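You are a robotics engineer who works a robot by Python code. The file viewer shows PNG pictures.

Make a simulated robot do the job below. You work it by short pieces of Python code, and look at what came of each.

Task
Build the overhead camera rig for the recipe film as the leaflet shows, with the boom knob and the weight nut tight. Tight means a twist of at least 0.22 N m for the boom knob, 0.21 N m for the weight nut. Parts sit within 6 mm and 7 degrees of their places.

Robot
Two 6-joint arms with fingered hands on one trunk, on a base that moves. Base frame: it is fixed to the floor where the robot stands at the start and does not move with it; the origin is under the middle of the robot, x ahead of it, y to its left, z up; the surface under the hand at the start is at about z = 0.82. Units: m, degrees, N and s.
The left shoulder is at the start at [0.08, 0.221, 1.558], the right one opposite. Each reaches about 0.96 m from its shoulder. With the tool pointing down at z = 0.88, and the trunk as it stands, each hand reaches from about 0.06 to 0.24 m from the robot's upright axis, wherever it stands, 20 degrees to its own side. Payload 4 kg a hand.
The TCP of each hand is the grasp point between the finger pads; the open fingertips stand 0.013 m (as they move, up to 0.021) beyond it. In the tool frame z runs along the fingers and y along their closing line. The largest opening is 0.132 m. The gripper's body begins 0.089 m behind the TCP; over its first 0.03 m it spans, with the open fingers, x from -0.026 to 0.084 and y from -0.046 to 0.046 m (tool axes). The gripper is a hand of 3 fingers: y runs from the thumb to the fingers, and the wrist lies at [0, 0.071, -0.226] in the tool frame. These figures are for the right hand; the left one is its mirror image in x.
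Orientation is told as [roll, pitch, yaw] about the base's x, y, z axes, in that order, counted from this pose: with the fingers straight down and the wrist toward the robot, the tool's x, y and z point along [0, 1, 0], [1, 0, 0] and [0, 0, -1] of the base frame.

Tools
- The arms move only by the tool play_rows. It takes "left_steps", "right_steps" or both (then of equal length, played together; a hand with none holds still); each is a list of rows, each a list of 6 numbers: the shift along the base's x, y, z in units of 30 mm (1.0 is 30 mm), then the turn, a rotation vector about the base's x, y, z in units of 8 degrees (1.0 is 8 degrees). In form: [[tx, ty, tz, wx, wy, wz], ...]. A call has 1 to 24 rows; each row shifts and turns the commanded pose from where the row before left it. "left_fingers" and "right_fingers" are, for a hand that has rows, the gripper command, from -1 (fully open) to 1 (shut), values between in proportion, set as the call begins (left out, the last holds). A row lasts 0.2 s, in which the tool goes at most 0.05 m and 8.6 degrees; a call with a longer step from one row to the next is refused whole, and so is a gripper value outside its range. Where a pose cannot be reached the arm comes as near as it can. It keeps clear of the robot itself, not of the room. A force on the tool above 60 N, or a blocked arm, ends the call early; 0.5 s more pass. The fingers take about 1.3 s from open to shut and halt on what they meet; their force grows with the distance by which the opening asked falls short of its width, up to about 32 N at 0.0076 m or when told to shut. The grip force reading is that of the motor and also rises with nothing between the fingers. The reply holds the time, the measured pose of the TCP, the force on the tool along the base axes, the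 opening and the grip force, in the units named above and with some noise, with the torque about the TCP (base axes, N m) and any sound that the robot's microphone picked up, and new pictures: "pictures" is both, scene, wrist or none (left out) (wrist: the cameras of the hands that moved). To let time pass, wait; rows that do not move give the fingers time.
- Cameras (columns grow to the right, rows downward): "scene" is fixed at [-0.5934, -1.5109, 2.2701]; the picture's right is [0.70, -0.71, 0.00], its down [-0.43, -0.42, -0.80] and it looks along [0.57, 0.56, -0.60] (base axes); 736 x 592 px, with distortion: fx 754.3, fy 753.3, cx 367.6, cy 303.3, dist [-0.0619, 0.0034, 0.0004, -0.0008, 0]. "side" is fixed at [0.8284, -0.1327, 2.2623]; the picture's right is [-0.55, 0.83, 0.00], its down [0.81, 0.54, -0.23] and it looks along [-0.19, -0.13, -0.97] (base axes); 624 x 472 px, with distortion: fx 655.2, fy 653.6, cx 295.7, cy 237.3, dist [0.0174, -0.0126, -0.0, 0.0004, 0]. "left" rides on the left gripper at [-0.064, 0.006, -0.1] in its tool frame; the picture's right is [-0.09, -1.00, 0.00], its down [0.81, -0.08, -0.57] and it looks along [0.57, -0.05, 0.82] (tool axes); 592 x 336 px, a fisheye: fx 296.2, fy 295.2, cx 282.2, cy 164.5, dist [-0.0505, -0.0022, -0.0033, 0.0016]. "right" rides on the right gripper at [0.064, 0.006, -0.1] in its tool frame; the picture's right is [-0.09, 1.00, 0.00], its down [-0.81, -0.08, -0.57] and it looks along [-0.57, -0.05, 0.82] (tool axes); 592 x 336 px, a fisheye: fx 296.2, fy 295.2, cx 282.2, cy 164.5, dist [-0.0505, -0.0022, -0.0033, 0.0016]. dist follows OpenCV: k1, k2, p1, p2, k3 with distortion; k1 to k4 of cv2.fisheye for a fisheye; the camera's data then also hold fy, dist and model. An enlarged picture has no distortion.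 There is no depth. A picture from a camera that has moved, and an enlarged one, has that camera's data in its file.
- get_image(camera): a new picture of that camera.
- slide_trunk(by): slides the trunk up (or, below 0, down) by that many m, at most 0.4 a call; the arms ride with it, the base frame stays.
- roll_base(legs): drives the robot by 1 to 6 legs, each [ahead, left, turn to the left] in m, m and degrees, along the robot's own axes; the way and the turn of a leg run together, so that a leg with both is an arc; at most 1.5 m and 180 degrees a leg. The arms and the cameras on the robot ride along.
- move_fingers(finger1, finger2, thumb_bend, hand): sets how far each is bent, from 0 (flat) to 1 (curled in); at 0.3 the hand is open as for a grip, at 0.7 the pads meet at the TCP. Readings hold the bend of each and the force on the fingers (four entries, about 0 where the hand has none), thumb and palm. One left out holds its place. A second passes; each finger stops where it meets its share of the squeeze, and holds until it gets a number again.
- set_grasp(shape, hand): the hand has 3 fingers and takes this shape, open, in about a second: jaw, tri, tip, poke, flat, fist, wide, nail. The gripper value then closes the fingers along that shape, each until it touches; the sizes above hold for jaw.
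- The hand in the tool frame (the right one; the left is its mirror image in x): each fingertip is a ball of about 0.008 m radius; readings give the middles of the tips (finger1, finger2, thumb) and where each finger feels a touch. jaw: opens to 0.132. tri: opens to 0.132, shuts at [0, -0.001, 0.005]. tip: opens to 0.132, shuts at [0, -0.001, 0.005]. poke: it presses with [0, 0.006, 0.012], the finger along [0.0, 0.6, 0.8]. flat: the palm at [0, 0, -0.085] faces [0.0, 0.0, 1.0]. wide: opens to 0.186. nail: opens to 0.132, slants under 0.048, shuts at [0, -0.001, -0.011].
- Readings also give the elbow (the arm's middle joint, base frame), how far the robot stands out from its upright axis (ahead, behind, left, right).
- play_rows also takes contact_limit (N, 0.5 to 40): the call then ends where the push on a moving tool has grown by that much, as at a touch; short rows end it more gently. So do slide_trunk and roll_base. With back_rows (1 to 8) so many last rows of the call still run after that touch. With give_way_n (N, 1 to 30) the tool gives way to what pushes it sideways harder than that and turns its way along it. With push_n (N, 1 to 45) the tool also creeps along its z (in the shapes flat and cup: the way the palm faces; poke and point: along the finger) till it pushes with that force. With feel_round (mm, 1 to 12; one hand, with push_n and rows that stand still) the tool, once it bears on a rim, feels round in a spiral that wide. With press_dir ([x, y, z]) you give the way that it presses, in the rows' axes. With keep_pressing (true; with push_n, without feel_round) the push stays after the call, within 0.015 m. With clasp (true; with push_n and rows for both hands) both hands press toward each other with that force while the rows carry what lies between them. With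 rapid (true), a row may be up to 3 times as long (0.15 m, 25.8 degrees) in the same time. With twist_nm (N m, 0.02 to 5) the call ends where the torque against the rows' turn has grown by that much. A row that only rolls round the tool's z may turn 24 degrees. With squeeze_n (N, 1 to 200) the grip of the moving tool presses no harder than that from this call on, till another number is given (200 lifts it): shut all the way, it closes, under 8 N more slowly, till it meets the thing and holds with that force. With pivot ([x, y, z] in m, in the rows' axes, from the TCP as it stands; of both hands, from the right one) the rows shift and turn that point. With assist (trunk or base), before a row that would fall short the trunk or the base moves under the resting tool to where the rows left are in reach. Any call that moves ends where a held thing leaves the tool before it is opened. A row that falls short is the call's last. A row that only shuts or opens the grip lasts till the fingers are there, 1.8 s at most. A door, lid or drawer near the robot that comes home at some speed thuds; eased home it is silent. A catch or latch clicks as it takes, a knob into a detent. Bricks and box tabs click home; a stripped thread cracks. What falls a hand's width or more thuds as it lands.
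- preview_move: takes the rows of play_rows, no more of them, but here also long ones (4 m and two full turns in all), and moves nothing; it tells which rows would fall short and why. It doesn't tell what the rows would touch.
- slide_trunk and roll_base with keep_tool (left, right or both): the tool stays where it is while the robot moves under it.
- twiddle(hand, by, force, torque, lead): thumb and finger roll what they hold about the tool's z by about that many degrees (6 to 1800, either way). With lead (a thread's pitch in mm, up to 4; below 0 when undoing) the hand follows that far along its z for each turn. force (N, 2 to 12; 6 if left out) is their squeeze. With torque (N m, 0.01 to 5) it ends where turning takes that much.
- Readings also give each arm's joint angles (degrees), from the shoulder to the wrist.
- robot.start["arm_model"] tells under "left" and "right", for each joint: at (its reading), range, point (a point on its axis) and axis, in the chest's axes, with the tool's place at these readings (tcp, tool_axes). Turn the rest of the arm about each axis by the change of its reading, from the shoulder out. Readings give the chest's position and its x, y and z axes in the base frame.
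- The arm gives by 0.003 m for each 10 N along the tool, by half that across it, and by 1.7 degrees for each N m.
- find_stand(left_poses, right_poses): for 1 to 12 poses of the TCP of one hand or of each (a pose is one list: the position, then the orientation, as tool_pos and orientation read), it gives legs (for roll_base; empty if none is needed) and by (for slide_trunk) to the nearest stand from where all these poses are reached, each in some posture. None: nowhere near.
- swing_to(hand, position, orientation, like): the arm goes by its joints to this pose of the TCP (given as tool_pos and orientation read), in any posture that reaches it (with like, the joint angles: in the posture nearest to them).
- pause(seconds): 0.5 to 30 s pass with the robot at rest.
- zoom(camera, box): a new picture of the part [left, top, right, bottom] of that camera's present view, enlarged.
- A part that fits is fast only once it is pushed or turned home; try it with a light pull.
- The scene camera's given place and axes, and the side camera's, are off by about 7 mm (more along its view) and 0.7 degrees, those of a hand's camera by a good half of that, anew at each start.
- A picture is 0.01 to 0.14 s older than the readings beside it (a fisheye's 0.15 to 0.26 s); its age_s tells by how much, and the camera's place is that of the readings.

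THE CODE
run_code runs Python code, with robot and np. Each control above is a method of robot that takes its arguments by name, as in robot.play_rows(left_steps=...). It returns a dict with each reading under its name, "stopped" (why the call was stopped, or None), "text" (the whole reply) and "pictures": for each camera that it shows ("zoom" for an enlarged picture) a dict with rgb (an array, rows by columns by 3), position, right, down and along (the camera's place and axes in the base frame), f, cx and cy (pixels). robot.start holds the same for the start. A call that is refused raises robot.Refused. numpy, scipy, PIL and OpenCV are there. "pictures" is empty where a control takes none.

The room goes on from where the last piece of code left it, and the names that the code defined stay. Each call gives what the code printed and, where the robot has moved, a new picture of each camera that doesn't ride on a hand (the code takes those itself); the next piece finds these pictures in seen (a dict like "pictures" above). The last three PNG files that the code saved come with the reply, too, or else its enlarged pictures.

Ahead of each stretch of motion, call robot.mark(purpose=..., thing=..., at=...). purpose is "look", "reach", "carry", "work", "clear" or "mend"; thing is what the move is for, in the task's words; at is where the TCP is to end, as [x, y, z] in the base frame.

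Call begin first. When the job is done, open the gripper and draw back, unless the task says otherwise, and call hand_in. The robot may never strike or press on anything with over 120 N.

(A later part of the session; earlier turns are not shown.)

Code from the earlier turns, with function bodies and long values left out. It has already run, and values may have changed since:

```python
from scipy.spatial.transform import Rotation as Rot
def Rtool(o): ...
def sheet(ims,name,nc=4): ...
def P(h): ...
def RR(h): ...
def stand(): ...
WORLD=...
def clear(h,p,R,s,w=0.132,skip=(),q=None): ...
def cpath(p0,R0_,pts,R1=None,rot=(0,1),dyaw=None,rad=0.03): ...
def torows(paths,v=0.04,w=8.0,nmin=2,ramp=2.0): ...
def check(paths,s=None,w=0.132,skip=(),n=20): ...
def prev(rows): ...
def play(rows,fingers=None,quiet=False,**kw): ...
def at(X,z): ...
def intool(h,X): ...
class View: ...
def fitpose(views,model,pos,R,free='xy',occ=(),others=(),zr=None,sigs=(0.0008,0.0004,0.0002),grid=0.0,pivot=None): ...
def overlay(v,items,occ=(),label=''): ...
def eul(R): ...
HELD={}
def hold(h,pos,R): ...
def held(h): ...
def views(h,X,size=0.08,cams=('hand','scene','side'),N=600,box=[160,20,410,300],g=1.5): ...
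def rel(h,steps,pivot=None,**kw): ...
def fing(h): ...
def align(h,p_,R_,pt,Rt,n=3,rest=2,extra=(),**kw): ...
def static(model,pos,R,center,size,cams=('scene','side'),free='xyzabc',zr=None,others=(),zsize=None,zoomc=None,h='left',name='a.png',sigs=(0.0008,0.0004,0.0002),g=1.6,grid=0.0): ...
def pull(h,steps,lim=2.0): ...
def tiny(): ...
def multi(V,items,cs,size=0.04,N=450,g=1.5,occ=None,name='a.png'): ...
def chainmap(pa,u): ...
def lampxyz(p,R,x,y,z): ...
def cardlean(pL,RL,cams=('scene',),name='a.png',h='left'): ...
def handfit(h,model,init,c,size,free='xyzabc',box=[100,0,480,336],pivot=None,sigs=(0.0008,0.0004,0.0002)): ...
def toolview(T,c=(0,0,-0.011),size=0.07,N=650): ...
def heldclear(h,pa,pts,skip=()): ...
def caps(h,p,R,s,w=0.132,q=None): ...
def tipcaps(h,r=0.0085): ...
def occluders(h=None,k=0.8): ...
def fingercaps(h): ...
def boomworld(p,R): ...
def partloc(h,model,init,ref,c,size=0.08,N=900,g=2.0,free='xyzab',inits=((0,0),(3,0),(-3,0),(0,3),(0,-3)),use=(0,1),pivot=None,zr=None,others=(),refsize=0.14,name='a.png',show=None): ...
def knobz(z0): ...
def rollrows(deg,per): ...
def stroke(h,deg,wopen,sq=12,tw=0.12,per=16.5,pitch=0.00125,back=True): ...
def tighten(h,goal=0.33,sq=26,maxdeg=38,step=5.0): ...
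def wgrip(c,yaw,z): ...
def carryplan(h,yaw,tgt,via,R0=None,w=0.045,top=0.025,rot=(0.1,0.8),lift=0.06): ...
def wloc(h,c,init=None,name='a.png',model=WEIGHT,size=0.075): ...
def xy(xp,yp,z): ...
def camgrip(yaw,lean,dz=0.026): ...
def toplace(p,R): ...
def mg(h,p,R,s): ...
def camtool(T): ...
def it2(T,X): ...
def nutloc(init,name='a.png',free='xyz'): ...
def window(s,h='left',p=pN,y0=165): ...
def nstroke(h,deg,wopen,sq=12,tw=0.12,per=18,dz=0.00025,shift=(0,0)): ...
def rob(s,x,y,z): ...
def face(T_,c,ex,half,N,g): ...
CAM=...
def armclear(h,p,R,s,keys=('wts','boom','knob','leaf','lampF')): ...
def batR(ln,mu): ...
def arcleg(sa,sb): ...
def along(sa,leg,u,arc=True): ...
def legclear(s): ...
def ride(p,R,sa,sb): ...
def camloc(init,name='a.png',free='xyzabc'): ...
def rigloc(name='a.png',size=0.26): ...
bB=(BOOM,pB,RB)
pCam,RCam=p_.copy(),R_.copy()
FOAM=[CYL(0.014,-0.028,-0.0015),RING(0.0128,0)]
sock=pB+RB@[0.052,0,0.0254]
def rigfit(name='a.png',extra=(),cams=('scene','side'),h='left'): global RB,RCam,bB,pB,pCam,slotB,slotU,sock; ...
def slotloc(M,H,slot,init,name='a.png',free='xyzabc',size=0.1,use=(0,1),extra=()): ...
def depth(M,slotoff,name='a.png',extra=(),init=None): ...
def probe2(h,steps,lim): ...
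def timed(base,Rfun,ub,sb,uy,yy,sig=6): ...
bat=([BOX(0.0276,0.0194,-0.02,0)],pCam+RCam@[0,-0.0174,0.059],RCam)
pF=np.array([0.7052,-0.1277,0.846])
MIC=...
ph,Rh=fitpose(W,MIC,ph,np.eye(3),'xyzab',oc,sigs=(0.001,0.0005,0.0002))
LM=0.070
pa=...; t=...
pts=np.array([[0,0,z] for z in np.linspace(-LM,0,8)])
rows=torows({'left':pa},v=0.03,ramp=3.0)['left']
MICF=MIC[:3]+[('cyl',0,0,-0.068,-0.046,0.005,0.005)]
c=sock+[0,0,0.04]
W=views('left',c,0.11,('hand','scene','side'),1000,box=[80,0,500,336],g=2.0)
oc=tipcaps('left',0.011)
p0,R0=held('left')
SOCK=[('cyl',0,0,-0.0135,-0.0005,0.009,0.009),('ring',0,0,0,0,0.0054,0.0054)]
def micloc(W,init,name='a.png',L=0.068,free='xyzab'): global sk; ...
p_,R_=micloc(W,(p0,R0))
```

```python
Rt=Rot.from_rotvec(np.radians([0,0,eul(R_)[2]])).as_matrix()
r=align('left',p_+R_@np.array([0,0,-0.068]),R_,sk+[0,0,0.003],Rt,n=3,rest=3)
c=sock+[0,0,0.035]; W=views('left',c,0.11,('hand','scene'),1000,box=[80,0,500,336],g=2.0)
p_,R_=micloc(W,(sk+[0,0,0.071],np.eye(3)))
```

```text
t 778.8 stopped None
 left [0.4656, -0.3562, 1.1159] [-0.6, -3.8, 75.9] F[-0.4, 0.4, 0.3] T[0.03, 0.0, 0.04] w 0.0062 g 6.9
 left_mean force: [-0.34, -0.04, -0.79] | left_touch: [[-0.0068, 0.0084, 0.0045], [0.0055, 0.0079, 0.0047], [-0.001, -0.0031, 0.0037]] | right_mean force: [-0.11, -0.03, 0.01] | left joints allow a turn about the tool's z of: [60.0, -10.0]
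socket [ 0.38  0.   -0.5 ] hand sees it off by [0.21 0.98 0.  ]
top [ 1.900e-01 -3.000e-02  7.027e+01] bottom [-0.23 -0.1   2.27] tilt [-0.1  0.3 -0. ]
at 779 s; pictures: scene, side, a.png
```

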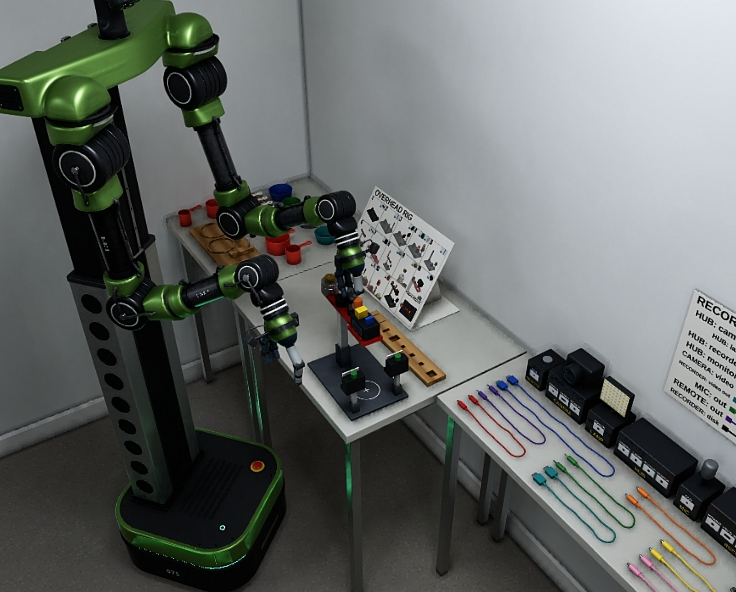

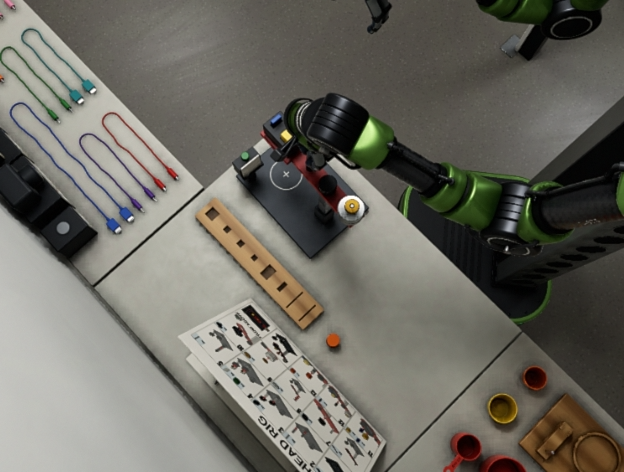

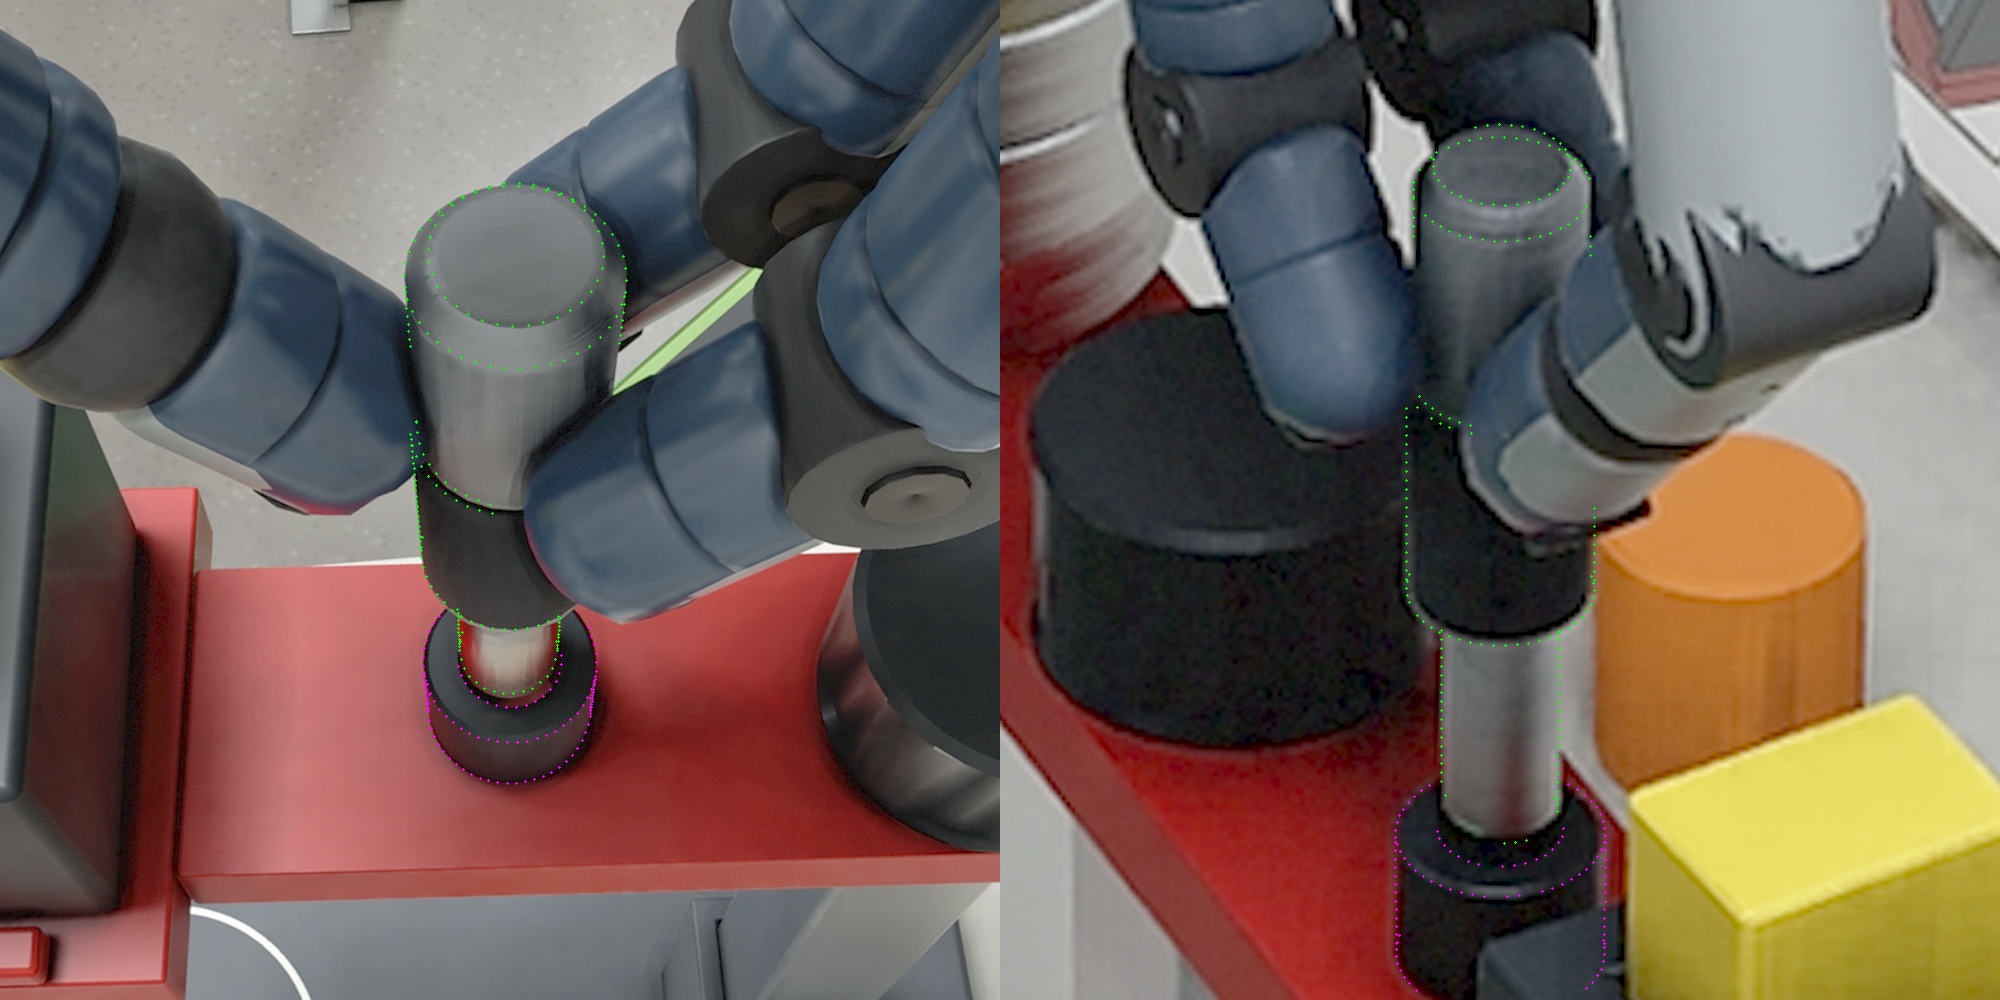

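```python
robot.mark(purpose='work',thing='press the microphone into its socket',at=(P('left')-[0,0,0.0168]).tolist())
r=rel('left',[((0,0,-5),None,2),((0,0,-13),None,4),((0,0,0),None,2)],contact_limit=2.5)
c=sock+[0,0,0.03]; W=views('left',c,0.11,('hand','scene'),1000,box=[80,0,500,336],g=2.0)
MICF=MIC
p_,R_=micloc(W,(at(sk,P('left')[2]+0.0112),np.eye(3))); fing('left')
```

```text
t 780.8 stopped stopped in row 8 (left hand): the force on the tool changed by as much as was asked; the commanded pose now lies on the row's line, as far along as the tool got
 left [0.4654, -0.3562, 1.0995] [-0.6, -3.8, 76.0] F[-0.4, 1.2, -0.3] T[0.01, 0.03, -0.02] w 0.0063 g 7.3
 left_mean force: [0.04, -0.52, 3.33] | left_touch: [[-0.0074, 0.0085, 0.0042], [0.006, 0.0081, 0.0049], [-0.0013, -0.003, 0.0036]] | right_mean force: [0.66, -0.62, -0.33] | left joints allow a turn about the tool's z of: [70.0, -10.0] | heard: snap | stopped in row 8 (left hand): the force on the tool changed by as much as was asked; the commanded pose now lies on the row's line, as far along as the tool got
socket [ 0.66  0.   -0.54] hand sees it off by [-1.68 -0.43  0.  ]
top [ 0.63 -0.48 54.54] bottom [ -0.9    0.43 -13.43] tilt [ 0.8  1.3 -0. ]
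  tips [[-0.0125, 0.012, 0.0049], [0.0129, 0.0095, 0.0052], [0.0004, -0.0098, 0.0026]] forces [4.9, 2.9, 0.0, 0.0, 5.5, 0.0] bend [0.68, 0.7, 0.69]
at 781 s; pictures: scene, side, a.png
```

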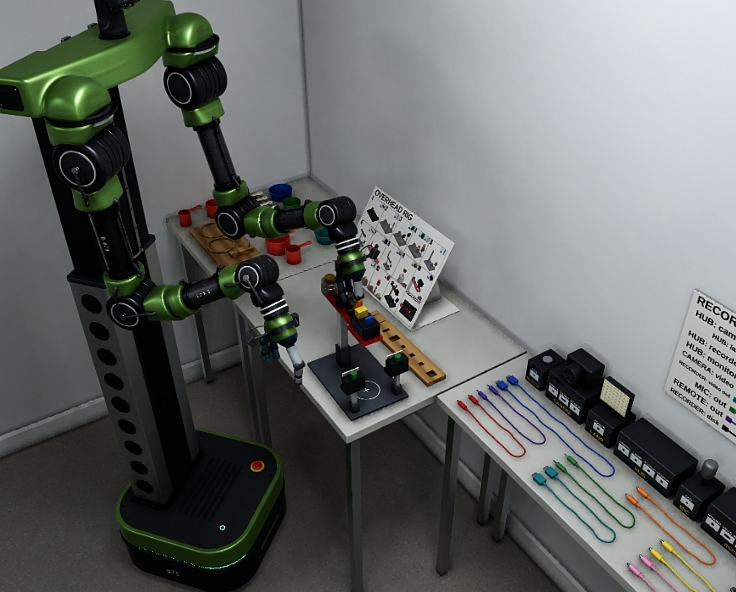

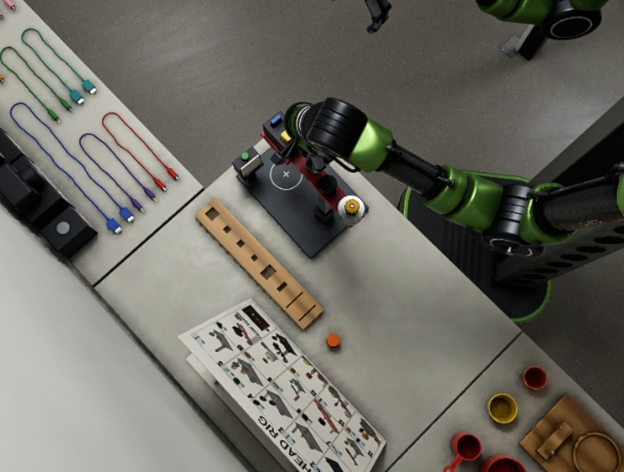

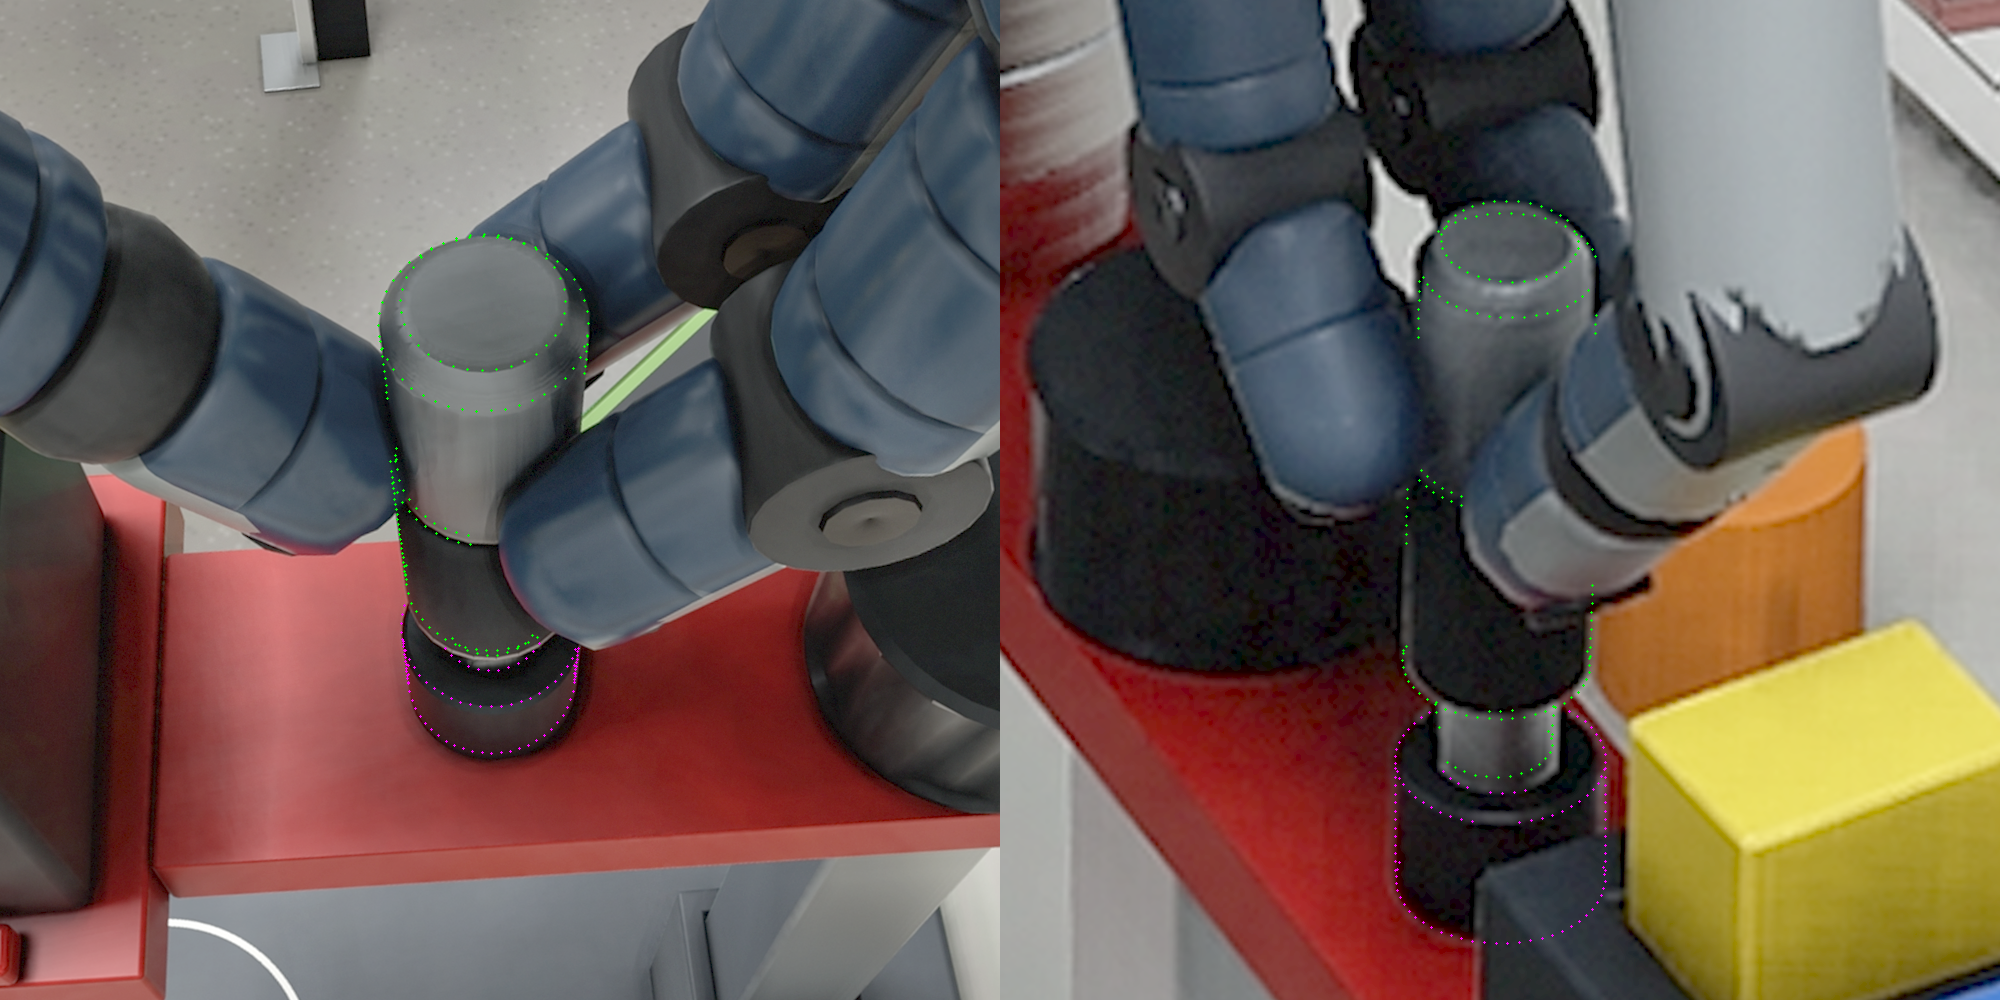

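```python
probe2('left',[-1.5,-1.0],4.0)
pull('left',[3.2,0.8,0.6],1.3)
W=views('left',c,0.11,('hand','scene'),1000,box=[80,0,500,336],g=2.0)
p_,R_=micloc(W,(p_,np.eye(3)))
```

```text
dz -1.5 z 1.0994 F [0.58 0.71 0.2 ] T [0.02, -0.01, -0.02] g 5.0 touch z [0.004, 0.0051, 0.0037]  []
dz -1.0 z 1.0986 F [0.54 0.77 3.55] T [0.03, 0.0, 0.04] g 6.8 touch z [0.0049, 0.0052, 0.0048]  []
dz 3.2 z 1.0993 F [-0.4   0.64 -1.18] g 6.6 
dz 0.8 z 1.0996 F [ 0.28  0.35 -3.01] g 7.1 
socket [ 0.49  0.   -0.45] hand sees it off by [0.04 0.21 0.  ]
top [ 5.000e-02 -3.100e-01  5.479e+01] bottom [ -0.72   0.31 -13.2 ] tilt [0.5 0.6 0. ]
at 784 s; pictures: scene, side, a.png
```

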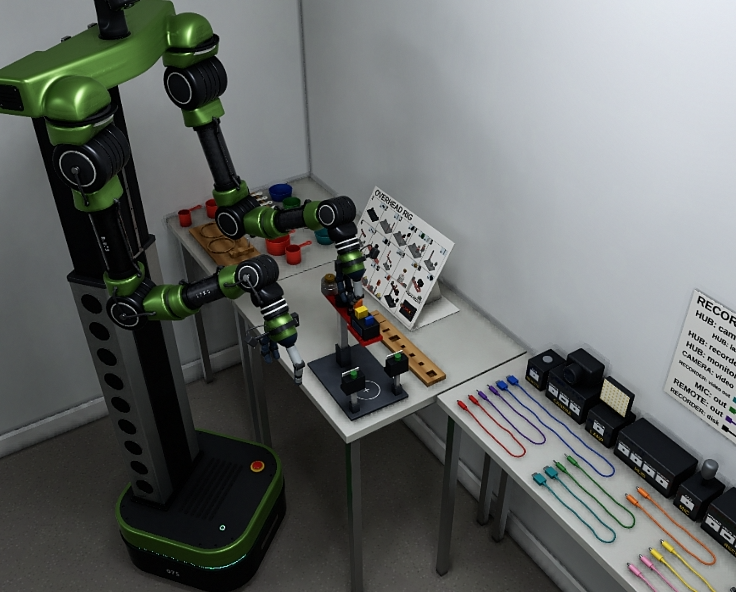

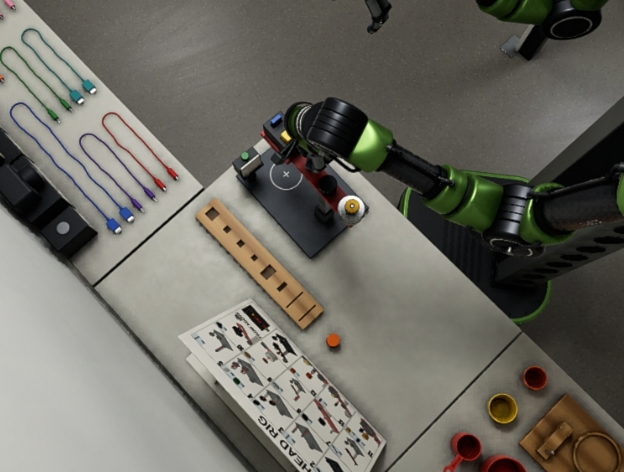

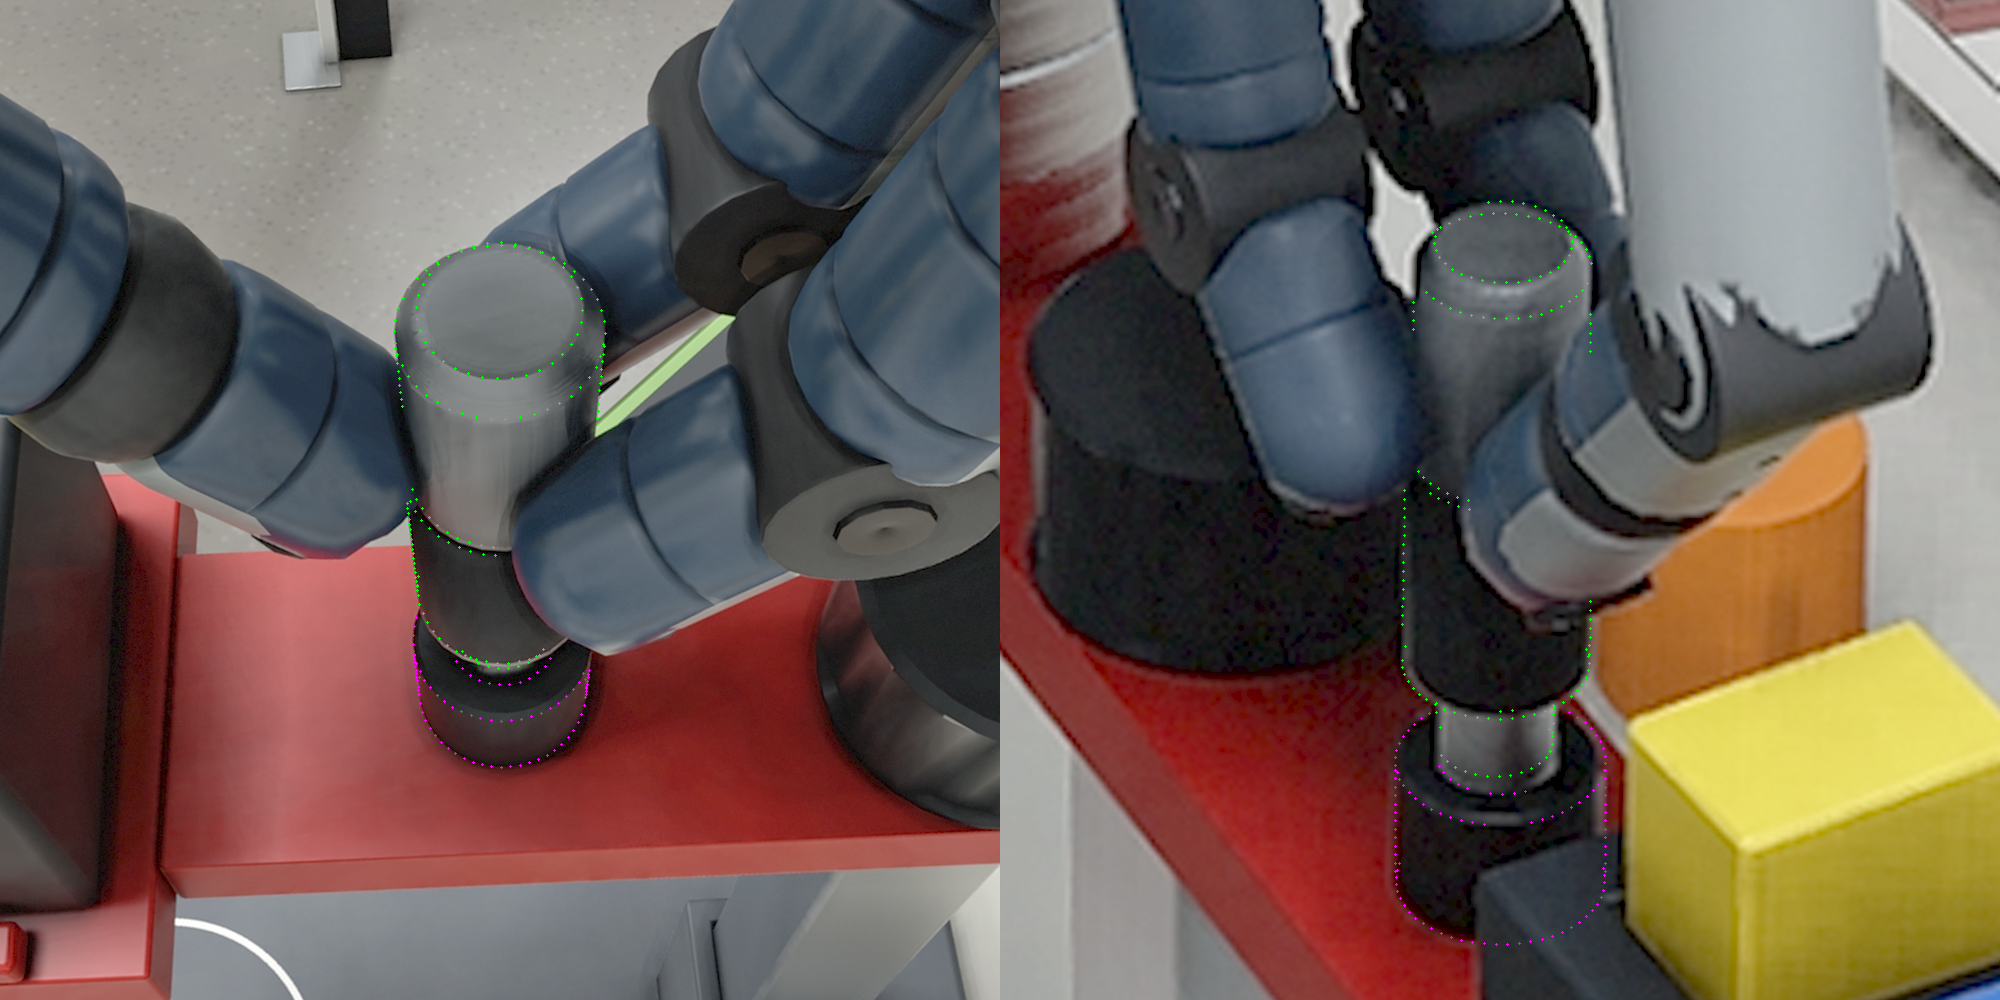

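```python
micT=p_.copy()
robot.mark(purpose='clear',thing='microphone',at=(P('left')+[0,0,0.045]).tolist())
r=rel('left',[((0,0,-1.3),None,1),((0,0,0),None,1)],fingers={'left':0.62}); fing('left')
ang=np.linspace(0,2*np.pi,12,endpoint=False)
WORLD['mic']=np.array([[micT[0]+0.008*np.cos(a),micT[1]+0.008*np.sin(a),z] for a in ang for z in np.linspace(sock[2],micT[2],10)])
Rf=Rtool([0,0,76]); tF=pF+[0,0,-0.006]-Rf@np.array([0,0.002,0])
pa=cpath(P('left'),RR('left'),[P('left')+[0,0,0.05],np.array([0.60,-0.27,1.14]),at(tF,0.99)+[-0.02,-0.005,0],at(tF,0.875)],Rf,rot=(0.12,0.6),rad=[0.025,0.09,0.06])
cl=[clear('left',*pa[i],stand(),0.05 if i>20 else 0.025) for i in range(0,201,10)]; print([(c[0],c[1][:3],c[2]) for c in cl]); check({'left':pa},w=0.025)
rows=torows({'left':pa},v=0.035)['left']; print(np.round(P('left')+np.cumsum(rows[:,:3],0)*0.03,3)); prev({'left':rows}); tiny()
```

```text
t 785.2 stopped None
 left [0.4669, -0.3551, 1.0997] [-0.6, -3.9, 76.0] F[0.3, 0.0, 0.5] T[0.04, -0.01, -0.04] w 0.0256 g 0.2
 left joints allow a turn about the tool's z of: [60.0, -10.0]
  tips [[-0.0127, 0.0206, 0.0049], [0.0118, 0.0197, 0.0056], [0.0005, -0.0216, 0.004]] forces [0.1, 0.0, 0.0, 0.0, 0.0, 0.0] bend [0.62, 0.63, 0.62]
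[(0.004, 'tip', 'mic'), (0.008, 'tip', 'mic'), (0.022, 'tip', 'mic'), (0.026, 'tip', 'mic'), (0.037, 'tip', 'mic'), (0.053, 'tip', 'wts'), (0.056, 'tip', 'wts'), (0.062, 'tip', 'wts'), (0.07, 'tip', 'wts'), (0.08, 'tip', 'wts'), (0.085, 'tip', 'wts'), (0.093, 'tip', 'wts'), (0.099, 'fin', 'wts'), (0.107, 'fin', 'wts'), (0.118, 'fin', 'wts'), (0.129, 'fin', 'wts'), (0.115, 'tip', 'foam'), (0.091, 'tip', 'foam'), (0.066, 'tip', 'foam'), (0.041, 'tip', 'foam'), (0.018, 'tip', 'foam')]
left clear (0.004, 'tip', 'mic', 0) margin 15.8 Dmax 0.615 zmin 0.875 maxjump 6.0 end [ 36.   2.  75.  41. -72.  92.]
arm-arm 0.192
[[ 0.467 -0.355  1.113]
 [ 0.47  -0.353  1.14 ]
 [ 0.496 -0.337  1.148]
 [ 0.524 -0.318  1.146]
 [ 0.552 -0.3    1.142]
 [ 0.578 -0.28   1.134]
 [ 0.6   -0.258  1.12 ]
 [ 0.619 -0.237  1.101]
 [ 0.634 -0.216  1.08 ]
 [ 0.647 -0.195  1.057]
 [ 0.66  -0.174  1.034]
 [ 0.673 -0.155  1.009]
 [ 0.683 -0.141  0.98 ]
 [ 0.692 -0.134  0.948]
 [ 0.698 -0.131  0.915]
 [ 0.702 -0.13   0.888]
 [ 0.705 -0.13   0.875]]
17 rows; every row is in reach
left fingertips at the last pose, as now bent (base frame): [[0.72, -0.113, 0.87], [0.697, -0.108, 0.87], [0.698, -0.151, 0.871]]
at 785 s; pictures: scene, side, t.png
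```

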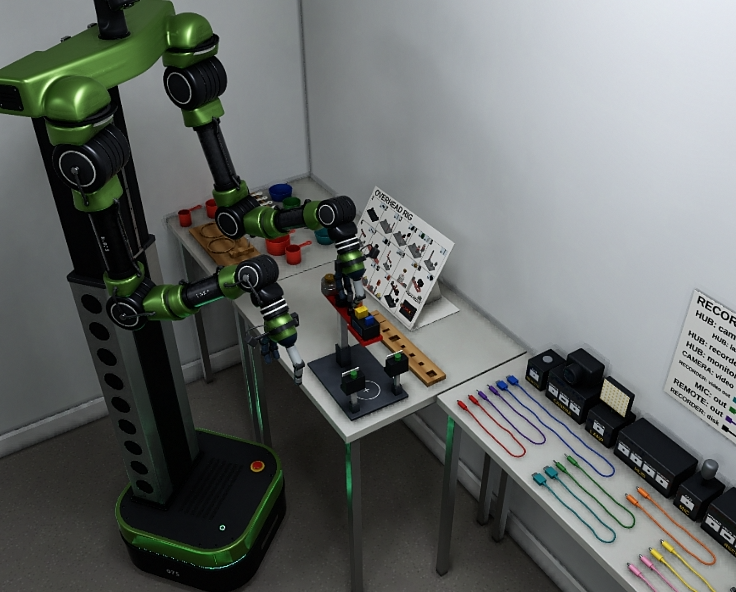

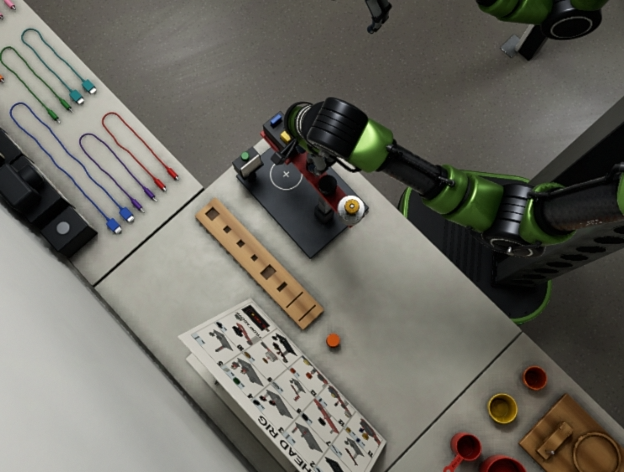

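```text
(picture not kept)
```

```python
ac=[armclear('left',*pa[i],stand()) for i in range(0,201,10)]; print(min(ac))
assert min(ac)[0]>0.035
r=play({'left':rows[:2]},quiet=True)
if not r['stopped']:
    robot.mark(purpose='reach',thing='orange foam',at=tF.tolist())
    r=play({'left':np.vstack([rows[2:],np.zeros((3,6))])},fingers={'left':0.33})
c=pF+[0,0,-0.012]; W=views('left',c,0.09,('hand','scene'),1000,box=[100,0,480,336]); oc=tipcaps('left',0.011)
ph,Rh=fitpose(W[:1],FOAM,pF,np.eye(3),'xy',oc,sigs=(0.002,0.001,0.0005,0.0002)); print('hand',np.round(ph,4),it2(W[0].T,ph),intool('left',ph))
ph2,Rh=fitpose(W[:1],FOAM,ph,np.eye(3),'xyz',oc,sigs=(0.0005,0.0002)); print('hand',np.round(ph2,4),it2(W[0].T,ph2))
sheet([overlay(W[0],[(FOAM,ph,Rh)],oc),overlay(W[1],[(FOAM,pF,Rh)],oc)],'a.png',2)
```

```text
(0.061, 'cam', 'leaf')
t 790.1 stopped None
 left [0.7053, -0.1286, 0.8748] [0.1, 0.3, 75.8] F[-0.1, 0.3, -0.6] T[0.02, -0.02, 0.01] w 0.0442 g 0.0
 left_mean force: [0.37, -0.03, -0.35] | right_mean force: [0.1, -0.28, 0.34] | left joints allow a turn about the tool's z of: [280.0, -60.0]
hand [ 0.7054 -0.1285  0.846 ] [-0.67 -0.55 27.15] [-0.14  0.27 28.8 ]
hand [ 0.706  -0.1286  0.8472] [-1.24 -0.51 25.94]
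at 790 s; pictures: scene, side, a.png
```

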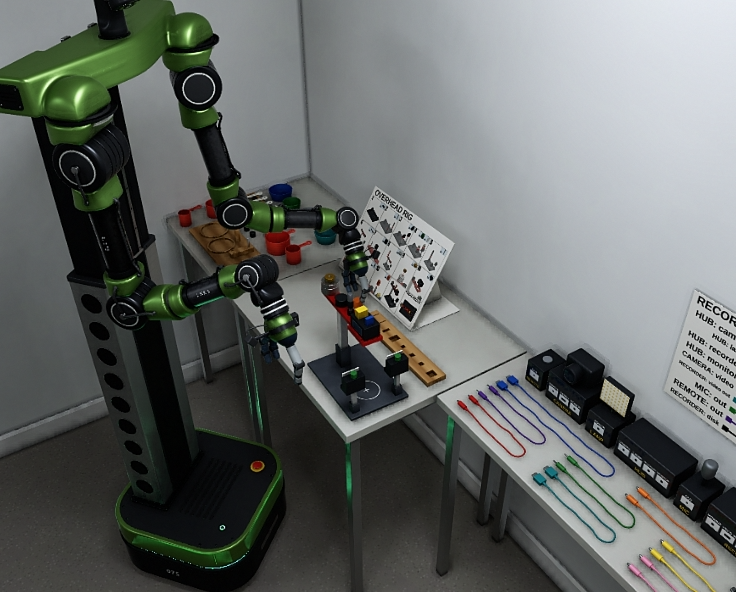

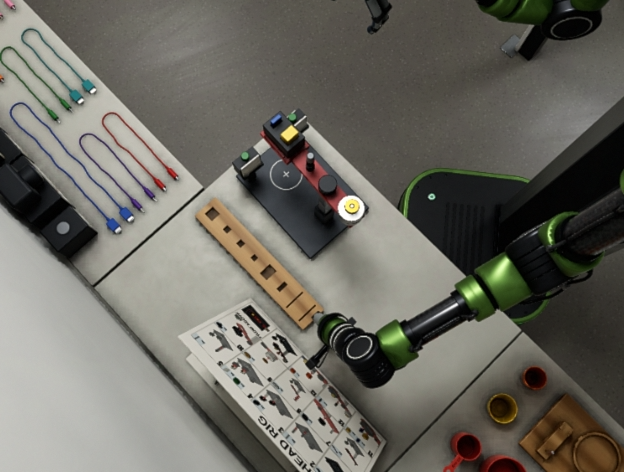

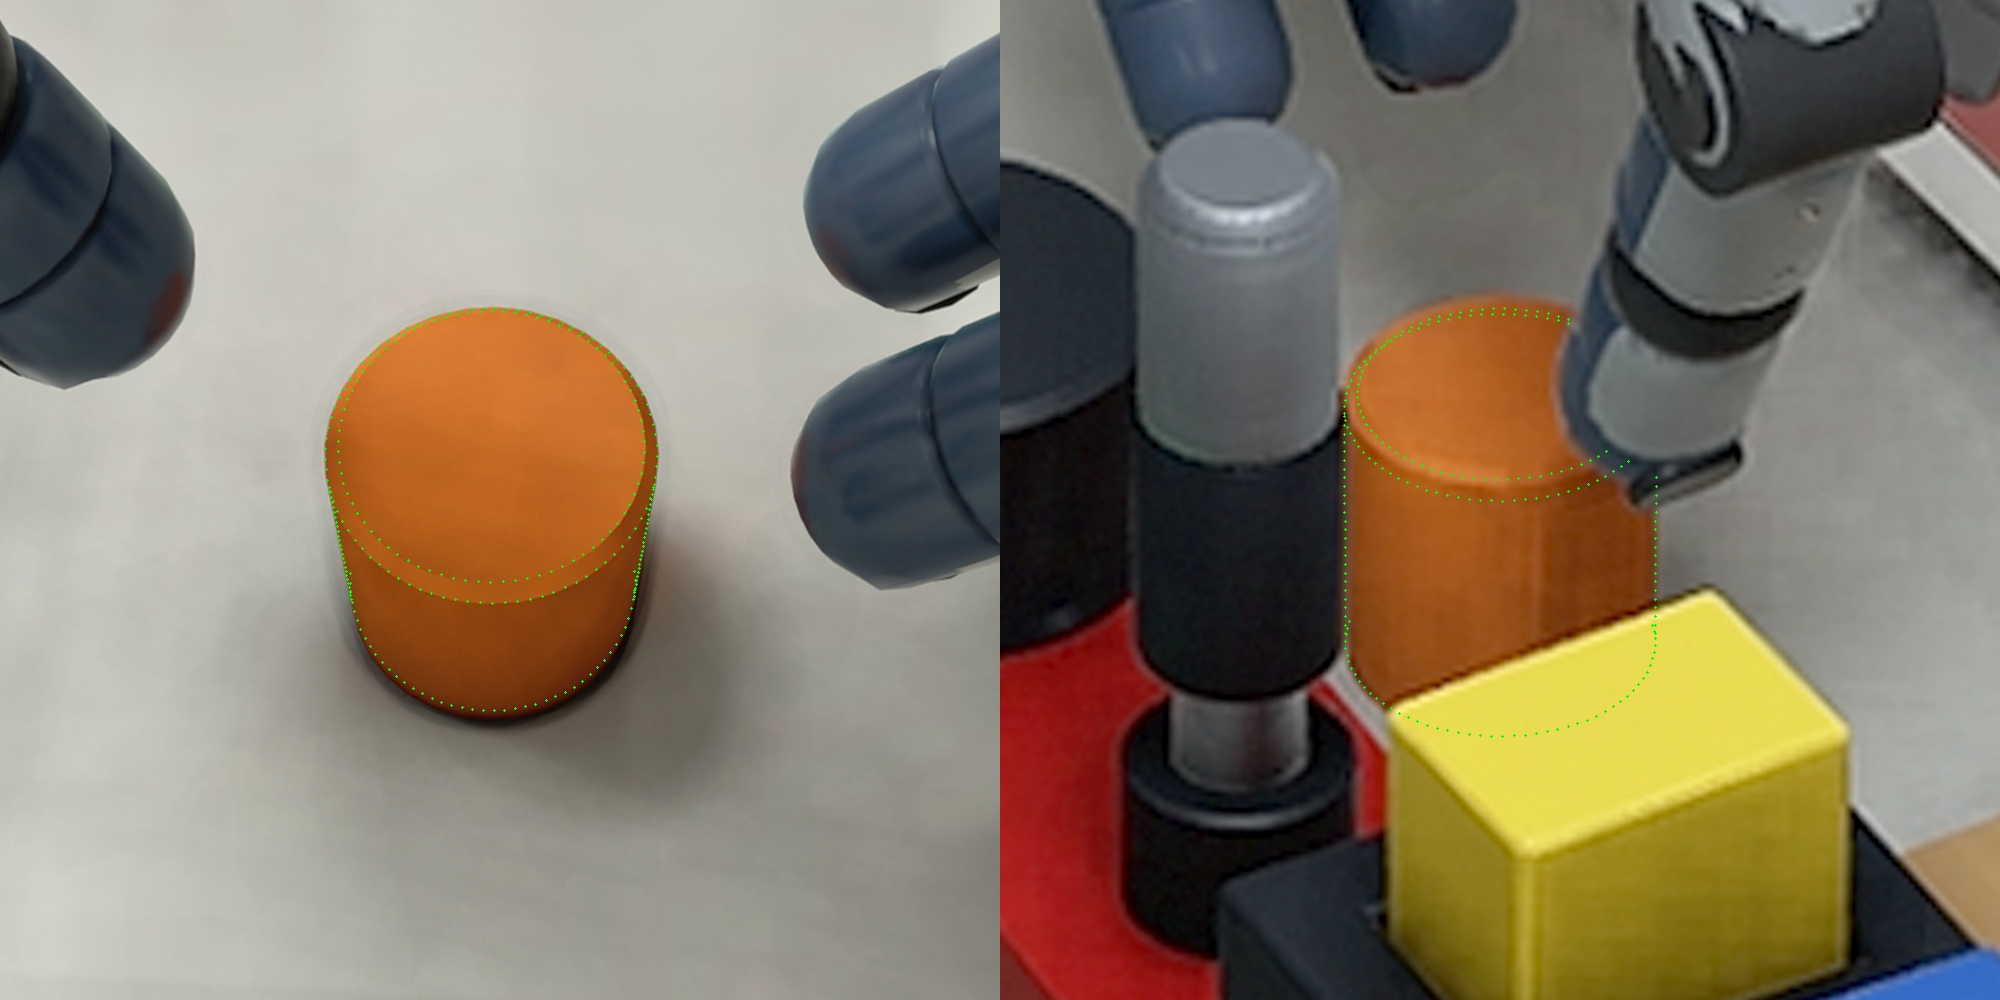

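```python
FOAM=[('cyl',0,0,-0.0295,-0.0015,0.014,0.014),('ring',0,0,0,0,0.0128,0.0128)]
micT,Rmic,_=static(MIC,micT,np.eye(3),micT-[0,0,0.03],0.09,free='xyzab',others=[(CAM,pCam,RCam),bat],name='b.png'); print(np.round((micT-sock)*1000,1))
d=RR('left')@np.array([-1.0,-1.7,32.5])
r=rel('left',[((d[0],d[1],-12),None,1),((0,0,-14),None,1),((0,0,d[2]+26),None,1),((0,0,0),None,1)],fingers={'left':0.42},quiet=True)
if not r['stopped']: r=rel('left',[((0,0,0),None,5)],fingers={'left':1},squeeze_n=6)
fing('left')
W=views('left',c,0.09,('hand','scene'),1000,box=[100,0,480,336]); oc=tipcaps('left',0.011)
ph,Rh=fitpose(W[:1],FOAM,at(ph2,0.8475),np.eye(3),'xyz',oc,sigs=(0.002,0.001,0.0005,0.0002)); print('hand',np.round(ph,4),it2(W[0].T,ph),intool('left',ph))
sheet([overlay(v,[(FOAM,ph,Rh)],oc) for v in W],'a.png',2)
```

```text
static [ 0.4677 -0.3512  1.1111] [ 0.5 -0.1  0. ]
[ 0.3 -0.2 54.5]
t 792.9 stopped None
 left [0.7043, -0.1297, 0.8426] [0.1, 0.3, 75.8] F[0.0, -0.9, -0.3] T[0.04, -0.02, 0.03] w 0.0200 g 4.2
 left_mean force: [-0.02, -0.12, -0.09] | left_touch: [[-0.0065, 0.0122, 0.0036], [0.007, 0.0129, 0.0041], [0.0003, -0.0115, 0.0018]] | right_mean force: [0.03, -0.03, 0.07] | left joints allow a turn about the tool's z of: [280.0, -60.0]
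  tips [[-0.0117, 0.0178, 0.0051], [0.012, 0.0181, 0.0057], [0.0003, -0.019, 0.0044]] forces [2.1, 1.4, 0.0, 0.0, 3.7, 0.1] bend [0.65, 0.64, 0.63]
hand [ 0.7064 -0.1304  0.8514] [-1.42  0.88 -9.75] [-2.2  -0.24 -8.79]
at 793 s; pictures: scene, side, b.png, a.png
```

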